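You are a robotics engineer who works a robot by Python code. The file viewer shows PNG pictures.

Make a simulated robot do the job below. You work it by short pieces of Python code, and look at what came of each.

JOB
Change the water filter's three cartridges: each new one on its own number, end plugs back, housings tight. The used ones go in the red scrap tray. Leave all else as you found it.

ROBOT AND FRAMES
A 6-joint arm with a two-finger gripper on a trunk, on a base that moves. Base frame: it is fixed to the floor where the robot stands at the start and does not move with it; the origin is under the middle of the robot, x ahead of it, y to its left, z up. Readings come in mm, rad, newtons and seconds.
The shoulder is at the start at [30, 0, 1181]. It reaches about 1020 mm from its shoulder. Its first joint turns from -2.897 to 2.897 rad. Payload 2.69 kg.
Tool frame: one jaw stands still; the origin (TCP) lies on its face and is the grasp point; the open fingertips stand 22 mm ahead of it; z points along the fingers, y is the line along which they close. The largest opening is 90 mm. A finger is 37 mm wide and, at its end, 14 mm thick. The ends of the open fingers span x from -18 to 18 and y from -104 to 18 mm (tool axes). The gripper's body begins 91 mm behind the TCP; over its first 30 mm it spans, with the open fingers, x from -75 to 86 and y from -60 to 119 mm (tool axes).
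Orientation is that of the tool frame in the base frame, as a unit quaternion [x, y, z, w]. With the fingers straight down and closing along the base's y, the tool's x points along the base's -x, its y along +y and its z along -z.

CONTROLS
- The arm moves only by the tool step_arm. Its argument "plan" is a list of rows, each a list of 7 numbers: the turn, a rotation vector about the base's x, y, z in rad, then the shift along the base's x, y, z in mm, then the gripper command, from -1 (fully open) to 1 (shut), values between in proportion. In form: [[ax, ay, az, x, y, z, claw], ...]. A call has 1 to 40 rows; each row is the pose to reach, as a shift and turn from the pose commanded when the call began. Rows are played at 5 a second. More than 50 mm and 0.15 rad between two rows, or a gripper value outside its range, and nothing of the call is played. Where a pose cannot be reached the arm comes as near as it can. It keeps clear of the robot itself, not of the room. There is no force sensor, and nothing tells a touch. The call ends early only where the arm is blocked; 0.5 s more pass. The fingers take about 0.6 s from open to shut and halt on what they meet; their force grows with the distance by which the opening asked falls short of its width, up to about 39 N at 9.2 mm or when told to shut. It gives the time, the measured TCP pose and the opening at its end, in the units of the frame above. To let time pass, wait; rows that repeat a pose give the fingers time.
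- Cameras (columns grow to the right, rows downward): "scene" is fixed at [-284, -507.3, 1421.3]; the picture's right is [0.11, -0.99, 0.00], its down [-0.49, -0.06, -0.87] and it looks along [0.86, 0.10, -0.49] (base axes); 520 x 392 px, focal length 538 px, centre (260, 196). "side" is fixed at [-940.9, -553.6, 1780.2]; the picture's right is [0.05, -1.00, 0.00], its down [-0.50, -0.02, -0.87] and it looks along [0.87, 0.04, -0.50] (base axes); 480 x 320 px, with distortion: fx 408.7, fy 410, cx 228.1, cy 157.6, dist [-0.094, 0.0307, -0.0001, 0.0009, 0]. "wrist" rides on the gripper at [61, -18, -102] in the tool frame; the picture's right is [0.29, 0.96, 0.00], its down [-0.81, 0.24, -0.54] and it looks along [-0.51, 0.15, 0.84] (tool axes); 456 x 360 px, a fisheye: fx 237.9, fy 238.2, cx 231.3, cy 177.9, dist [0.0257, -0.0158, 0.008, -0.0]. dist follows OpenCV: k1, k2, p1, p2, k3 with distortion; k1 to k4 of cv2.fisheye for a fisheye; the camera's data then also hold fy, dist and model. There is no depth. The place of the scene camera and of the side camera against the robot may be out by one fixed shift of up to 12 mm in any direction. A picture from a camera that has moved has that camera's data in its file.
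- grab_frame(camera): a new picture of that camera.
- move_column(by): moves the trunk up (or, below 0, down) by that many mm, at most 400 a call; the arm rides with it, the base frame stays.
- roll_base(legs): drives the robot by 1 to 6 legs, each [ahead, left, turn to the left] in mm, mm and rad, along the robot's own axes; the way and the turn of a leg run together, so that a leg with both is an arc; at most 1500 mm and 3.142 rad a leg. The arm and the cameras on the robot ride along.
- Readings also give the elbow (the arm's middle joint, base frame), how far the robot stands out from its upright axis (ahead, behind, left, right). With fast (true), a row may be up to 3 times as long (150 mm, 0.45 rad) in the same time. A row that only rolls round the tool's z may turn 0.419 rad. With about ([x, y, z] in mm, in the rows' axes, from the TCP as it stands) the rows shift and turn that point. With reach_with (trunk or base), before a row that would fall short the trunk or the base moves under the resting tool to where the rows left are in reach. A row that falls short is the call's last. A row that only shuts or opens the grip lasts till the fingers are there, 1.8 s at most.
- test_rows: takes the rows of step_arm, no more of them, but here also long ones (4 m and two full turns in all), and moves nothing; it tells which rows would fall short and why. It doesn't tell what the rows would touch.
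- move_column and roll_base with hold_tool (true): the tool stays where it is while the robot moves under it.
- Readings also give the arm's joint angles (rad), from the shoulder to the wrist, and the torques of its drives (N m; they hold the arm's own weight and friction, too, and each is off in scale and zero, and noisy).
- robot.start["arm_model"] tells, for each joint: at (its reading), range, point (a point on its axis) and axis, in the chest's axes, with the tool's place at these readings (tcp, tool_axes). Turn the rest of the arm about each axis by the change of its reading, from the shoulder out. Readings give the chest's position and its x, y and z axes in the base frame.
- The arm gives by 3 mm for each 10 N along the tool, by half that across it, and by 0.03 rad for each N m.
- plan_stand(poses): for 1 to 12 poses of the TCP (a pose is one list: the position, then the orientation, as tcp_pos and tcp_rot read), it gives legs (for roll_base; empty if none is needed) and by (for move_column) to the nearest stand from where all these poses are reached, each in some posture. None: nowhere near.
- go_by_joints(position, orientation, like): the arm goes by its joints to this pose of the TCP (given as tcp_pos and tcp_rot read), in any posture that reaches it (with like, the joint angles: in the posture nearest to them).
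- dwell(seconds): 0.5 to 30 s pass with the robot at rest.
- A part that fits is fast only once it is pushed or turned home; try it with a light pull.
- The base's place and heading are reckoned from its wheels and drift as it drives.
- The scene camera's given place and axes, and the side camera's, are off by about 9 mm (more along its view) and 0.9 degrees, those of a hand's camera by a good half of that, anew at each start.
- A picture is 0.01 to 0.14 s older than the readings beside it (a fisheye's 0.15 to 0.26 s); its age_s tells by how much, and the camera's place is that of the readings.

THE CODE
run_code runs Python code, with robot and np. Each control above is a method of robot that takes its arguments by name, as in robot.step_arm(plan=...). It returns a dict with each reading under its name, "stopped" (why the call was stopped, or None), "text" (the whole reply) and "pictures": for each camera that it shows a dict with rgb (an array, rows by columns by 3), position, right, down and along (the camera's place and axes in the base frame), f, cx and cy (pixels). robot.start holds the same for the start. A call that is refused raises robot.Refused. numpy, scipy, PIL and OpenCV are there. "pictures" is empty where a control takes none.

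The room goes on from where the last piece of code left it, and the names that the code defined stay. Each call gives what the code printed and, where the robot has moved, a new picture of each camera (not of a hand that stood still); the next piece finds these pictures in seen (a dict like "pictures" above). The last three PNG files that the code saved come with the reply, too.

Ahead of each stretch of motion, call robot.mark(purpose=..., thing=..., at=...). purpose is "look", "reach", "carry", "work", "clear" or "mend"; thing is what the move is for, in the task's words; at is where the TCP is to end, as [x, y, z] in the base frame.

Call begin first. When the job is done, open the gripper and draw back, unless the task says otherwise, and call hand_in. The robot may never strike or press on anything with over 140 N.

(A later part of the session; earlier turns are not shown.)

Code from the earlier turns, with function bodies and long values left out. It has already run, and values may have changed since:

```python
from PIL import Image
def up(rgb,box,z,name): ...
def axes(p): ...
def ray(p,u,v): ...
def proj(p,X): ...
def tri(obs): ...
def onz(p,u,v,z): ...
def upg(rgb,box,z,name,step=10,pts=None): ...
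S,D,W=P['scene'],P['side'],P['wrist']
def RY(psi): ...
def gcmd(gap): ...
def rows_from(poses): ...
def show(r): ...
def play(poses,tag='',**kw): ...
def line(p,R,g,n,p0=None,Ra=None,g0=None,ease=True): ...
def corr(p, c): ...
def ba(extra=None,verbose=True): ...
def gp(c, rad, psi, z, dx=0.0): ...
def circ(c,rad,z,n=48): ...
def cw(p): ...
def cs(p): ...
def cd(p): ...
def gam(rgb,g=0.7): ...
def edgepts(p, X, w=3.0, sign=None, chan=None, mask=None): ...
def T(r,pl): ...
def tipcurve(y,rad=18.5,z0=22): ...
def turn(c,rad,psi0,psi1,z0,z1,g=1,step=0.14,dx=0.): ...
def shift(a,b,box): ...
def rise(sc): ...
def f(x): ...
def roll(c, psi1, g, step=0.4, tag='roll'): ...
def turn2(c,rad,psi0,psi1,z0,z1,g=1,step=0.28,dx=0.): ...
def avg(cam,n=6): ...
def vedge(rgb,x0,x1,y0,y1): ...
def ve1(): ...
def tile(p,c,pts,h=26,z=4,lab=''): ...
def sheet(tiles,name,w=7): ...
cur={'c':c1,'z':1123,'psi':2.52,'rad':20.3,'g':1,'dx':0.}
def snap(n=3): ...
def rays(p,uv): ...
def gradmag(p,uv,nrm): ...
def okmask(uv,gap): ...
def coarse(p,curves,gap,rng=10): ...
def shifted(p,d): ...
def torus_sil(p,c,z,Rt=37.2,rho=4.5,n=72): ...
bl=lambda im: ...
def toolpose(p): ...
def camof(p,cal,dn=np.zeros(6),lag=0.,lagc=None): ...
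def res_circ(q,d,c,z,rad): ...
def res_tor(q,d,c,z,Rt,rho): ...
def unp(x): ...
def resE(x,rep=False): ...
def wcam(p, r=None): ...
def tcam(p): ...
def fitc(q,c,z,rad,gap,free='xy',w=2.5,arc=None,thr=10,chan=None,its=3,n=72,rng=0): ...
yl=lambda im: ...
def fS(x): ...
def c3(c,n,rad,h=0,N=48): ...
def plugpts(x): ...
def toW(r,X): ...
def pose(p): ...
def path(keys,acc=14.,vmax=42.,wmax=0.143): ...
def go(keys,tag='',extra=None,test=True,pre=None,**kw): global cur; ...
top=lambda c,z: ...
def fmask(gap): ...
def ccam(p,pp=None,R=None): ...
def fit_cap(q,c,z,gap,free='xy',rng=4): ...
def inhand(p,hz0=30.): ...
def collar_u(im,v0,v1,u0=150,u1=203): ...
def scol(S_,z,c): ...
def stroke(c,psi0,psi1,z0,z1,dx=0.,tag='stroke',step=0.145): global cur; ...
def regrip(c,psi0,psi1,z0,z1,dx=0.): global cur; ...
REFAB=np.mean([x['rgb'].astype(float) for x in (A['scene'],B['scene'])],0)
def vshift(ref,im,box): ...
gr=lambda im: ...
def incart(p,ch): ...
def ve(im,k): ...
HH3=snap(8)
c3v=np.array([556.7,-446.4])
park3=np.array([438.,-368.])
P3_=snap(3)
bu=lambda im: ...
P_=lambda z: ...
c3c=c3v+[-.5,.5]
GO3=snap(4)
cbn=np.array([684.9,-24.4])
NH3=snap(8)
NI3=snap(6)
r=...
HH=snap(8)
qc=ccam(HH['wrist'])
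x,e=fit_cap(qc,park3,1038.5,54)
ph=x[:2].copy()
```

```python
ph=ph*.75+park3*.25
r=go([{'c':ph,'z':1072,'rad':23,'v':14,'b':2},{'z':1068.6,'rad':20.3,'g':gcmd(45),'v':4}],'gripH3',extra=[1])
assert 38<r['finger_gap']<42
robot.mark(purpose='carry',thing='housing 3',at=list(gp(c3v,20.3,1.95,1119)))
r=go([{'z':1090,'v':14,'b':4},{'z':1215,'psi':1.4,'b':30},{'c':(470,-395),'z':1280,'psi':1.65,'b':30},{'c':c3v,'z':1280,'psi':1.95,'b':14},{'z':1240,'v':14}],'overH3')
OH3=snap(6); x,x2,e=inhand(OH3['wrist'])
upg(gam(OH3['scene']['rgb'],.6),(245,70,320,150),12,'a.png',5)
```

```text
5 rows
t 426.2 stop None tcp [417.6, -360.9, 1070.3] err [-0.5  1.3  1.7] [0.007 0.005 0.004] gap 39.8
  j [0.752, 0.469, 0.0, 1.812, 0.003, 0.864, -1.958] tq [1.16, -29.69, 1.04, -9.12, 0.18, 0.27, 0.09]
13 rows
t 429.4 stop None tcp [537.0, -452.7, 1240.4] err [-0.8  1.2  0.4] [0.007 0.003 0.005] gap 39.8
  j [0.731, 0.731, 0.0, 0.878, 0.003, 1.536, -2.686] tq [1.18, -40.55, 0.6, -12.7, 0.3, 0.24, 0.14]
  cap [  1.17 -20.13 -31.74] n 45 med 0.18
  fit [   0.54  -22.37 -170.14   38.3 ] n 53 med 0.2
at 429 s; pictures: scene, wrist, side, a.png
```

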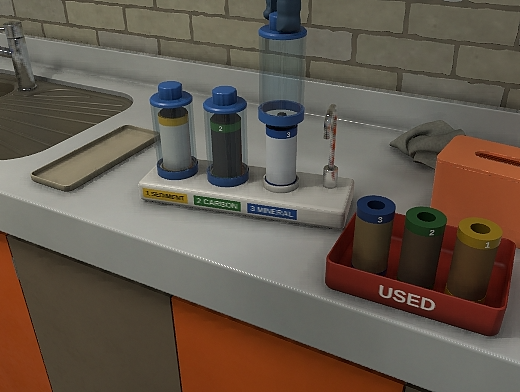

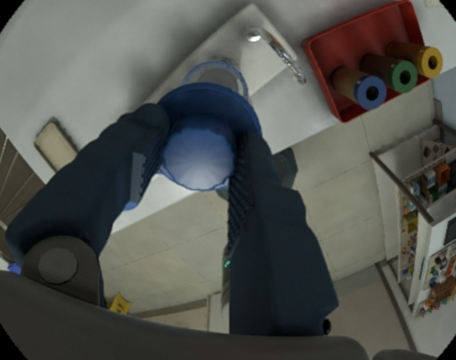

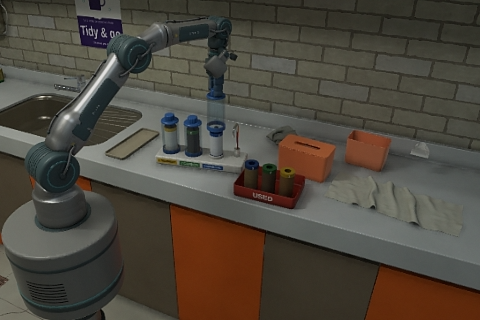

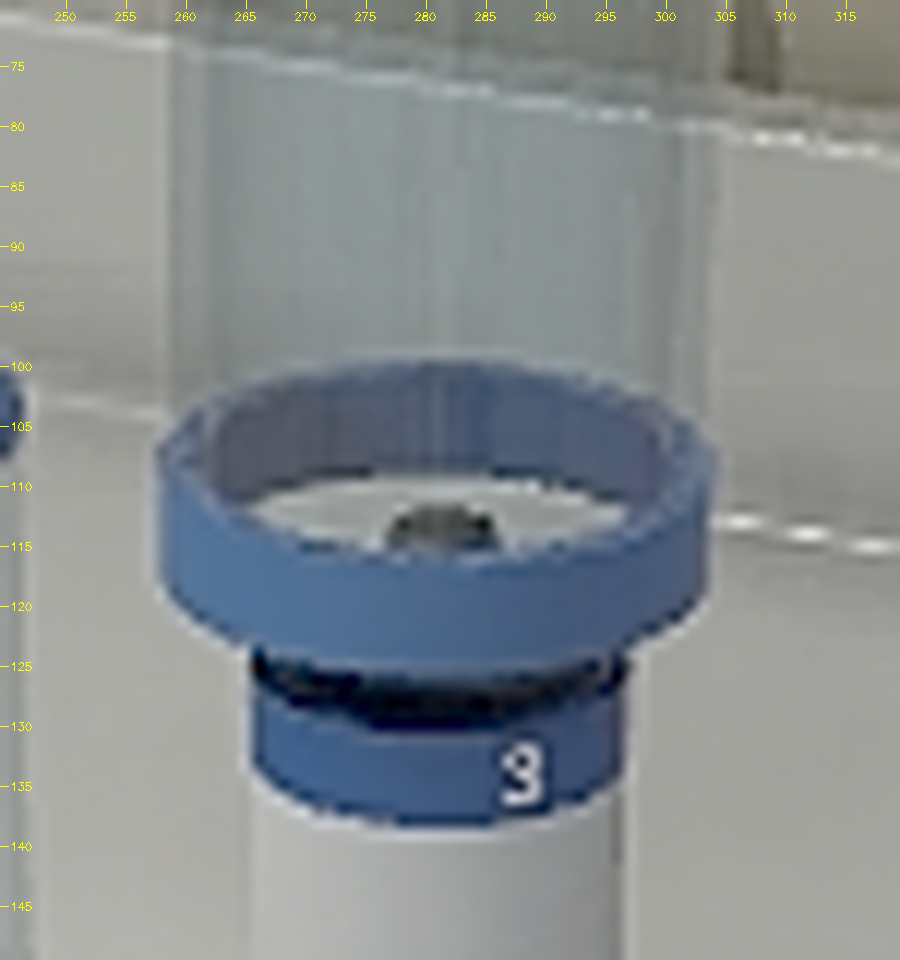

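```python
r=go([{'z':1215,'dx':-.6,'tl':.007,'v':14,'b':5},{'z':1145,'v':26,'b':5},{'z':1128,'v':9,'b':1},{'z':1117.4,'v':3.5}],'onthread3')
OT3=snap(6)
print(ve(OT3['scene']['rgb'],3),ve(REFAB,3))
upg(np.hstack([gam(x['scene']['rgb'],.6)[155:200,252:309] for x in (HH3,OT3)]),(0,0,114,45),9,'a.png',5)
```

```text
10 rows
t 431.5 stop None tcp [537.9, -453.8, 1122.5] err [-0.2  0.7  5. ] [0.001 0.002 0.005] gap 39.8
  j [0.728, 0.768, 0.0, 1.131, -0.007, 1.246, -2.677] tq [0.32, -34.23, 0.72, -10.02, 0.47, -0.37, 0.0]
190.59 193.91
at 432 s; pictures: scene, wrist, side, a.png
```

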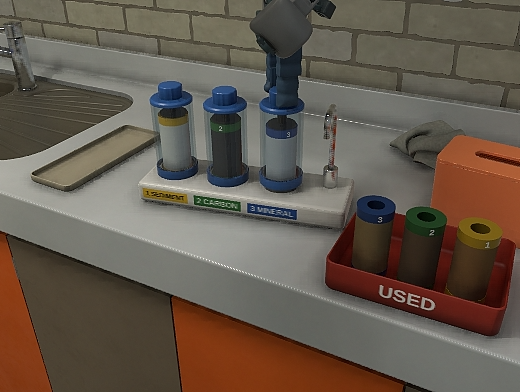

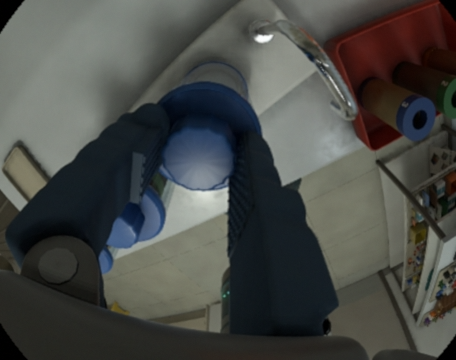

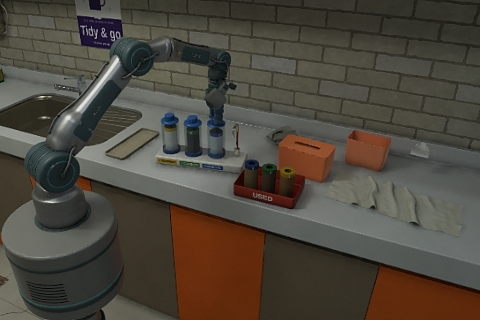

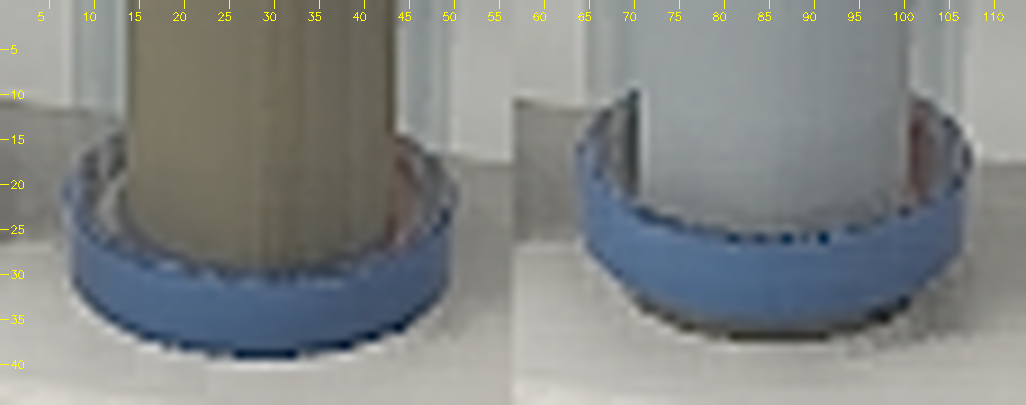

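```python
robot.mark(purpose='work',thing='housing 3',at=list(gp(c3v,20.3,-2.75,1112)))
r=stroke(c3v,1.95,-2.9,1117.9,1116.3,dx=-.6)
v=ve(snap(3)['scene']['rgb'],3); print(v); assert v>191.1
r=regrip(c3v,-2.9,1.85,1117.2,1117.5)
r=stroke(c3v,1.85,-2.9,1117.2,1115)
print(ve(snap(3)['scene']['rgb'],3))
r=regrip(c3v,-2.9,1.85,1115.3,1115.5)
r=stroke(c3v,1.85,-2.9,1115.3,1113.2)
print(ve(snap(3)['scene']['rgb'],3))
r=regrip(c3v,-2.9,1.85,1113.4,1113.7)
r=stroke(c3v,1.85,-2.5,1113.5,1111.7)
print(ve(snap(3)['scene']['rgb'],3))
```

```text
t 438.8 stop None tcp [560.9, -465.1, 1120.4] err [-1.2  0.9  4.1] [-0.006 -0.003  0.009] gap 39.8
  j [0.719, 0.843, 0.0, 0.997, -0.002, 1.293, 2.173] tq [1.29, -38.52, 0.47, -10.56, 0.2, -1.1, 0.21]
191.54
t 444.2 stop None tcp [537.2, -451.3, 1119.4] err [0.  0.7 1.9] [0.002 0.006 0.   ] gap 39.8
  j [0.728, 0.761, 0.0, 1.15, -0.002, 1.232, -2.578] tq [1.03, -37.18, 1.2, -11.58, 0.08, -0.27, 0.1]
t 451.5 stop None tcp [560.3, -465.6, 1117.2] err [-1.3  0.5  2.2] [-0.006  0.003  0.003] gap 39.8
  j [0.719, 0.846, 0.0, 0.997, -0.005, 1.293, 2.182] tq [0.05, -38.44, 0.98, -12.61, 0.74, -0.92, 0.1]
192.36
t 457.1 stop None tcp [535.9, -451.2, 1118.6] err [-1.3  0.8  3.1] [0.002 0.003 0.002] gap 39.8
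  j [0.728, 0.763, 0.0, 1.15, 0.0, 1.229, -2.58] tq [1.05, -37.88, 1.33, -11.62, 0.14, -0.37, 0.03]
t 464.1 stop None tcp [560.2, -465.1, 1115.3] err [-1.4  1.   2.1] [-0.002 -0.002  0.003] gap 39.8
  j [0.719, 0.843, 0.0, 1.005, 0.0, 1.286, 2.176] tq [0.45, -42.17, 0.93, -12.45, 0.36, -0.18, -0.02]
193.22
t 469.7 stop None tcp [536.6, -451.2, 1115.0] err [-0.6  0.8  1.3] [0.005 0.004 0.007] gap 40.5
  j [0.728, 0.764, 0.0, 1.155, 0.0, 1.227, -2.587] tq [1.24, -40.63, 0.84, -11.74, 0.33, -0.39, -0.06]
t 476.1 stop None tcp [567.4, -462.1, 1113.6] err [-1.4  0.6  1.9] [-0.004 -0.001  0.014] gap 40.5
  j [0.709, 0.855, 0.0, 0.988, 0.0, 1.29, 1.777] tq [-0.3, -42.7, 0.85, -13.72, 0.61, -0.66, 0.31]
193.88
at 476 s; pictures: scene, wrist, side
```

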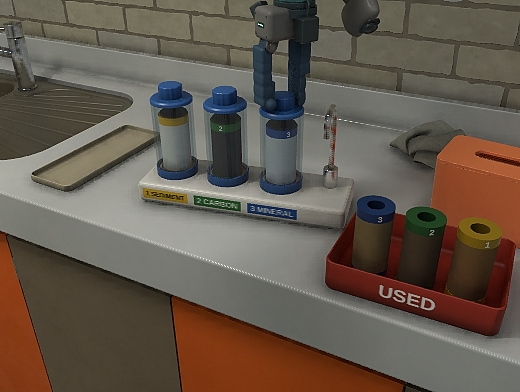

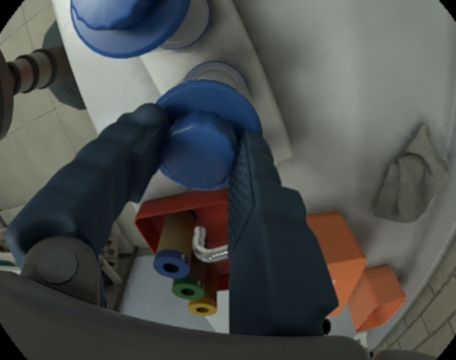

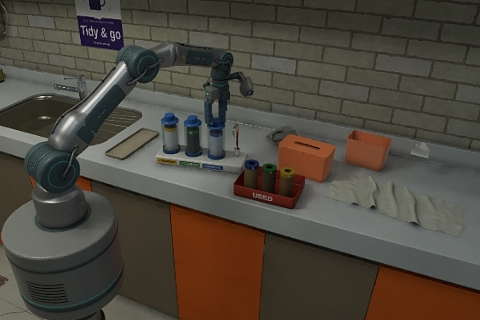

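```python
ps=-2.5
r=stroke(c3v,ps,ps-.23,1111.7,1111.7,step=.08); ps-=.23
for i in range(3):
    if r['joint torques'][6]>0.75: break
    r=stroke(c3v,ps,ps-.12,1111.7,1111.7,step=.07); ps-=.12
print(ps,ve(snap(6)['scene']['rgb'],3))
```

```text
t 476.9 stop None tcp [565.2, -465.2, 1112.7] err [ 0.4 -0.2  1. ] [-0.007 -0.004  0.032] gap 40.5
  j [0.714, 0.85, 0.0, 1.0, -0.002, 1.281, 1.983] tq [0.29, -42.62, 0.77, -12.94, 1.09, -1.1, 0.88]
-2.73 193.97
at 477 s; pictures: scene, wrist, side
```

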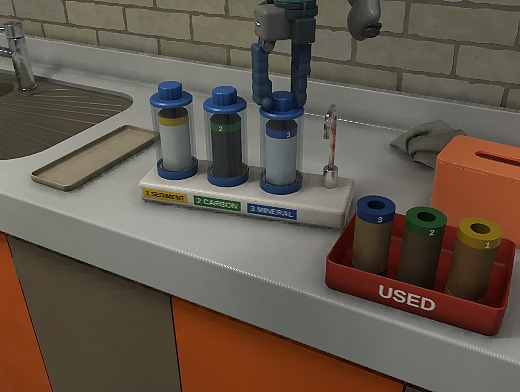

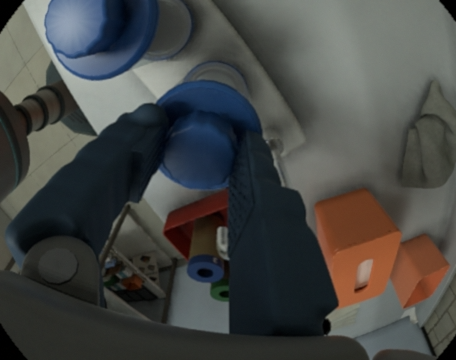

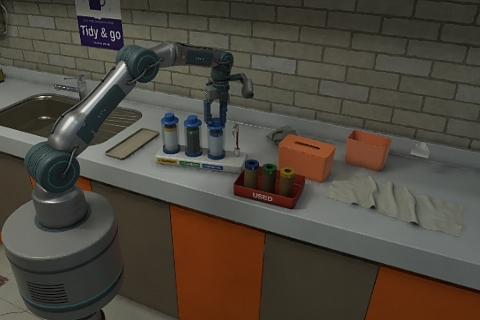

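```python
robot.mark(purpose='clear',thing='housing 3',at=list(gp([440,-420],24.5,-2.73,1250)))
r=go([{'z':1112.5,'v':3,'g':gcmd(52)}],'rel',pre=[gcmd(52)])
r=go([{'z':1116,'rad':24,'v':5,'b':2},{'z':1180,'b':25,'v':25},{'c':(440,-420),'z':1255,'g':-1}],'away')
F=snap(12); im=F['scene']['rgb']
print([ (ve(im,k),ve(REFAB,k)) for k in(1,2,3)])
for k,(u,v) in {1:(169.6,84.5),2:(223.9,89.8),3:(281.3,95.2)}.items():
    u=int(u);v=int(v); print(k,'knob',vshift(REFAB,im,(u-15,v-8,u+12,v+1)),'capL',vshift(REFAB,im,(u-24,v+4,u-12,v+24)),'capR',vshift(REFAB,im,(u+13,v+4,u+26,v+24)))
upg(gam(im,.7),(135,70,350,230),6,'a.png')
d=np.abs(im.astype(float)/im[300:390].mean()*REFAB[300:390].mean()-REFAB).max(2)
sd_=avg('side',6)['rgb']; d2=np.abs(sd_.astype(float)/sd_[200:,300:].mean()*D['rgb'][200:,300:].mean()-D['rgb']).max(2)
Image.fromarray(np.hstack([np.clip(d*4,0,255),np.pad(np.clip(d2*4,0,255),((0,72),(0,0)))]).astype(np.uint8)).save('b.png')
```

```text
2 rows
t 477.9 stop None tcp [564.5, -464.3, 1114.0] err [-0.3  0.7  1.5] [-0.001  0.006  0.004] gap 51.9
  j [0.716, 0.857, 0.0, 0.984, -0.002, 1.299, 2.012] tq [1.0, -40.71, 0.99, -12.1, 0.24, 0.32, -0.01]
9 rows
t 480.1 stop None tcp [450.2, -441.9, 1255.2] err [0.6 0.1 0.2] [-0.003  0.004  0.004] gap 89.9
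  j [0.81, 0.499, 0.0, 1.237, -0.005, 1.401, 1.916] tq [0.53, -32.58, 1.02, -11.69, 0.11, 0.24, 0.05]
[(np.float64(179.43), np.float64(179.49)), (np.float64(186.45), np.float64(186.48)), (np.float64(193.93), np.float64(193.91))]
1 knob [-0.023 -0.031] capL [ 0.109 -0.103] capR [ 0.103 -0.023]
2 knob [0.144 0.   ] capL [ 0.118 -0.123] capR [ 0.049 -0.041]
3 knob [-0.075 -0.048] capL [-0.142 -0.024] capR [ 0.047 -0.127]
at 480 s; pictures: scene, wrist, side, a.png, b.png
```

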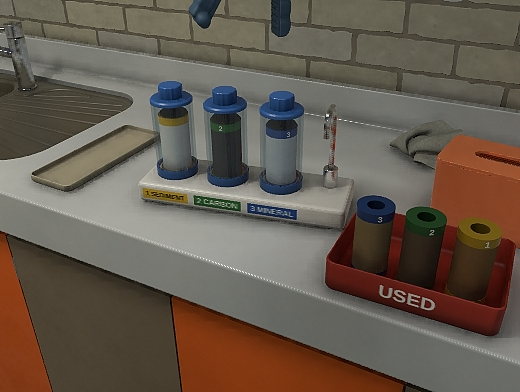

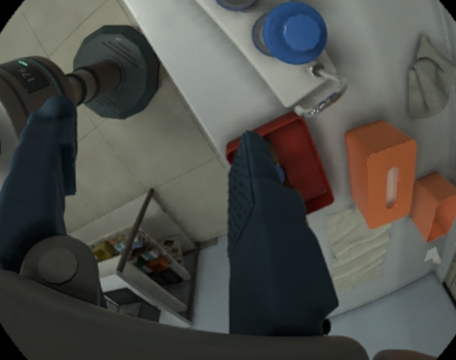

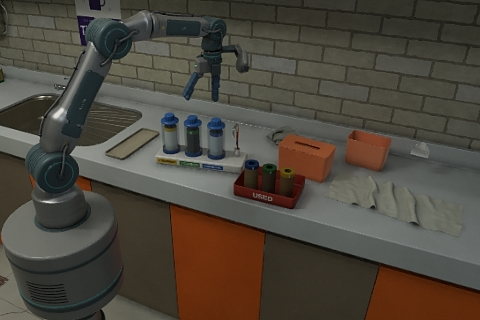

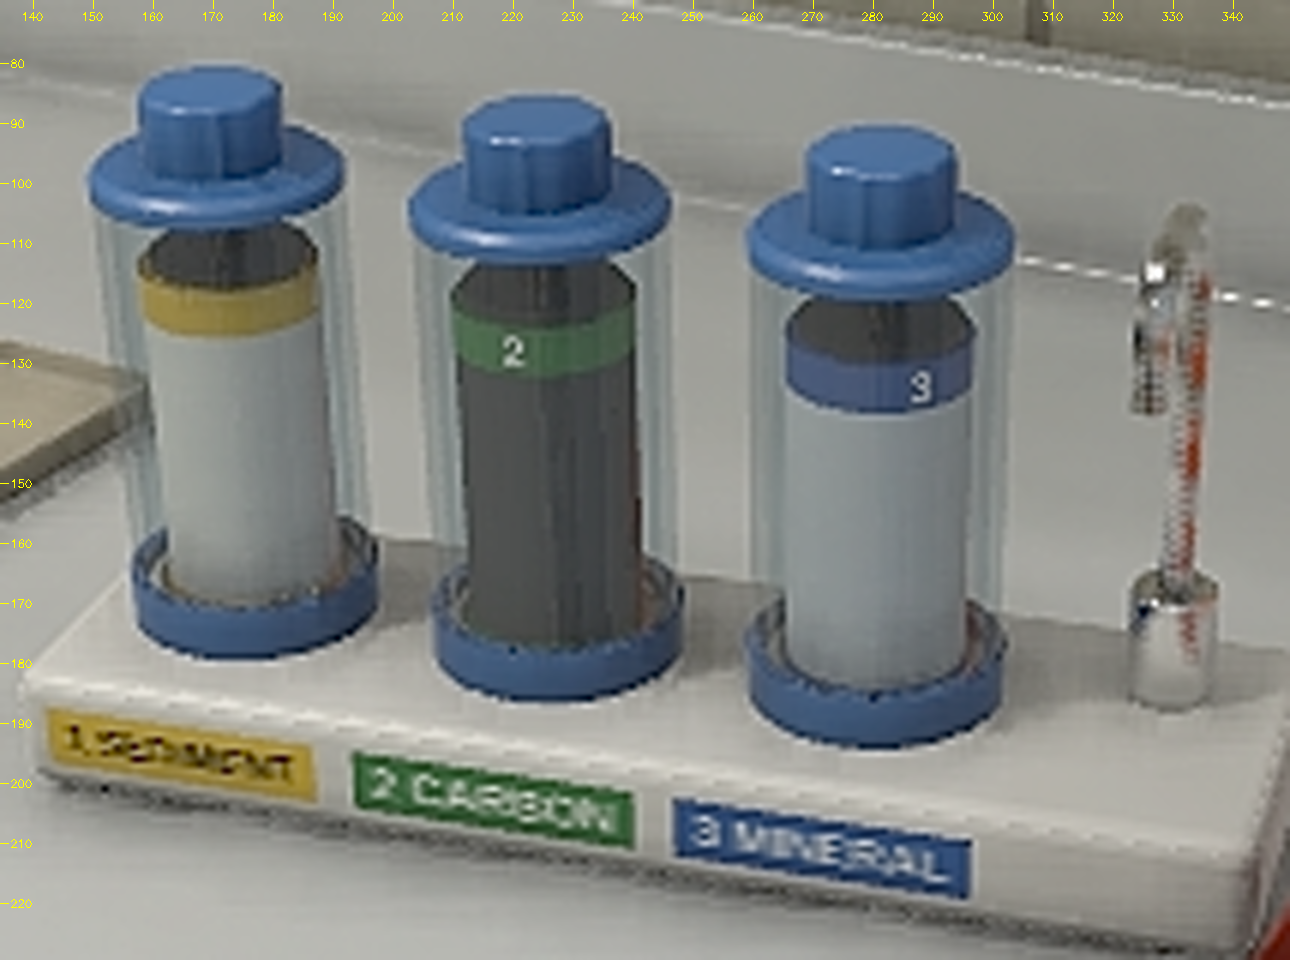

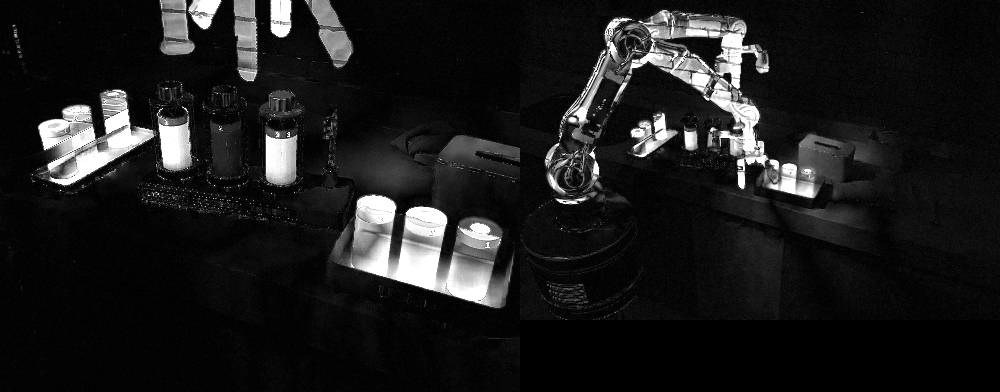

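Request:
hand_in()

```text
Handed in.
```

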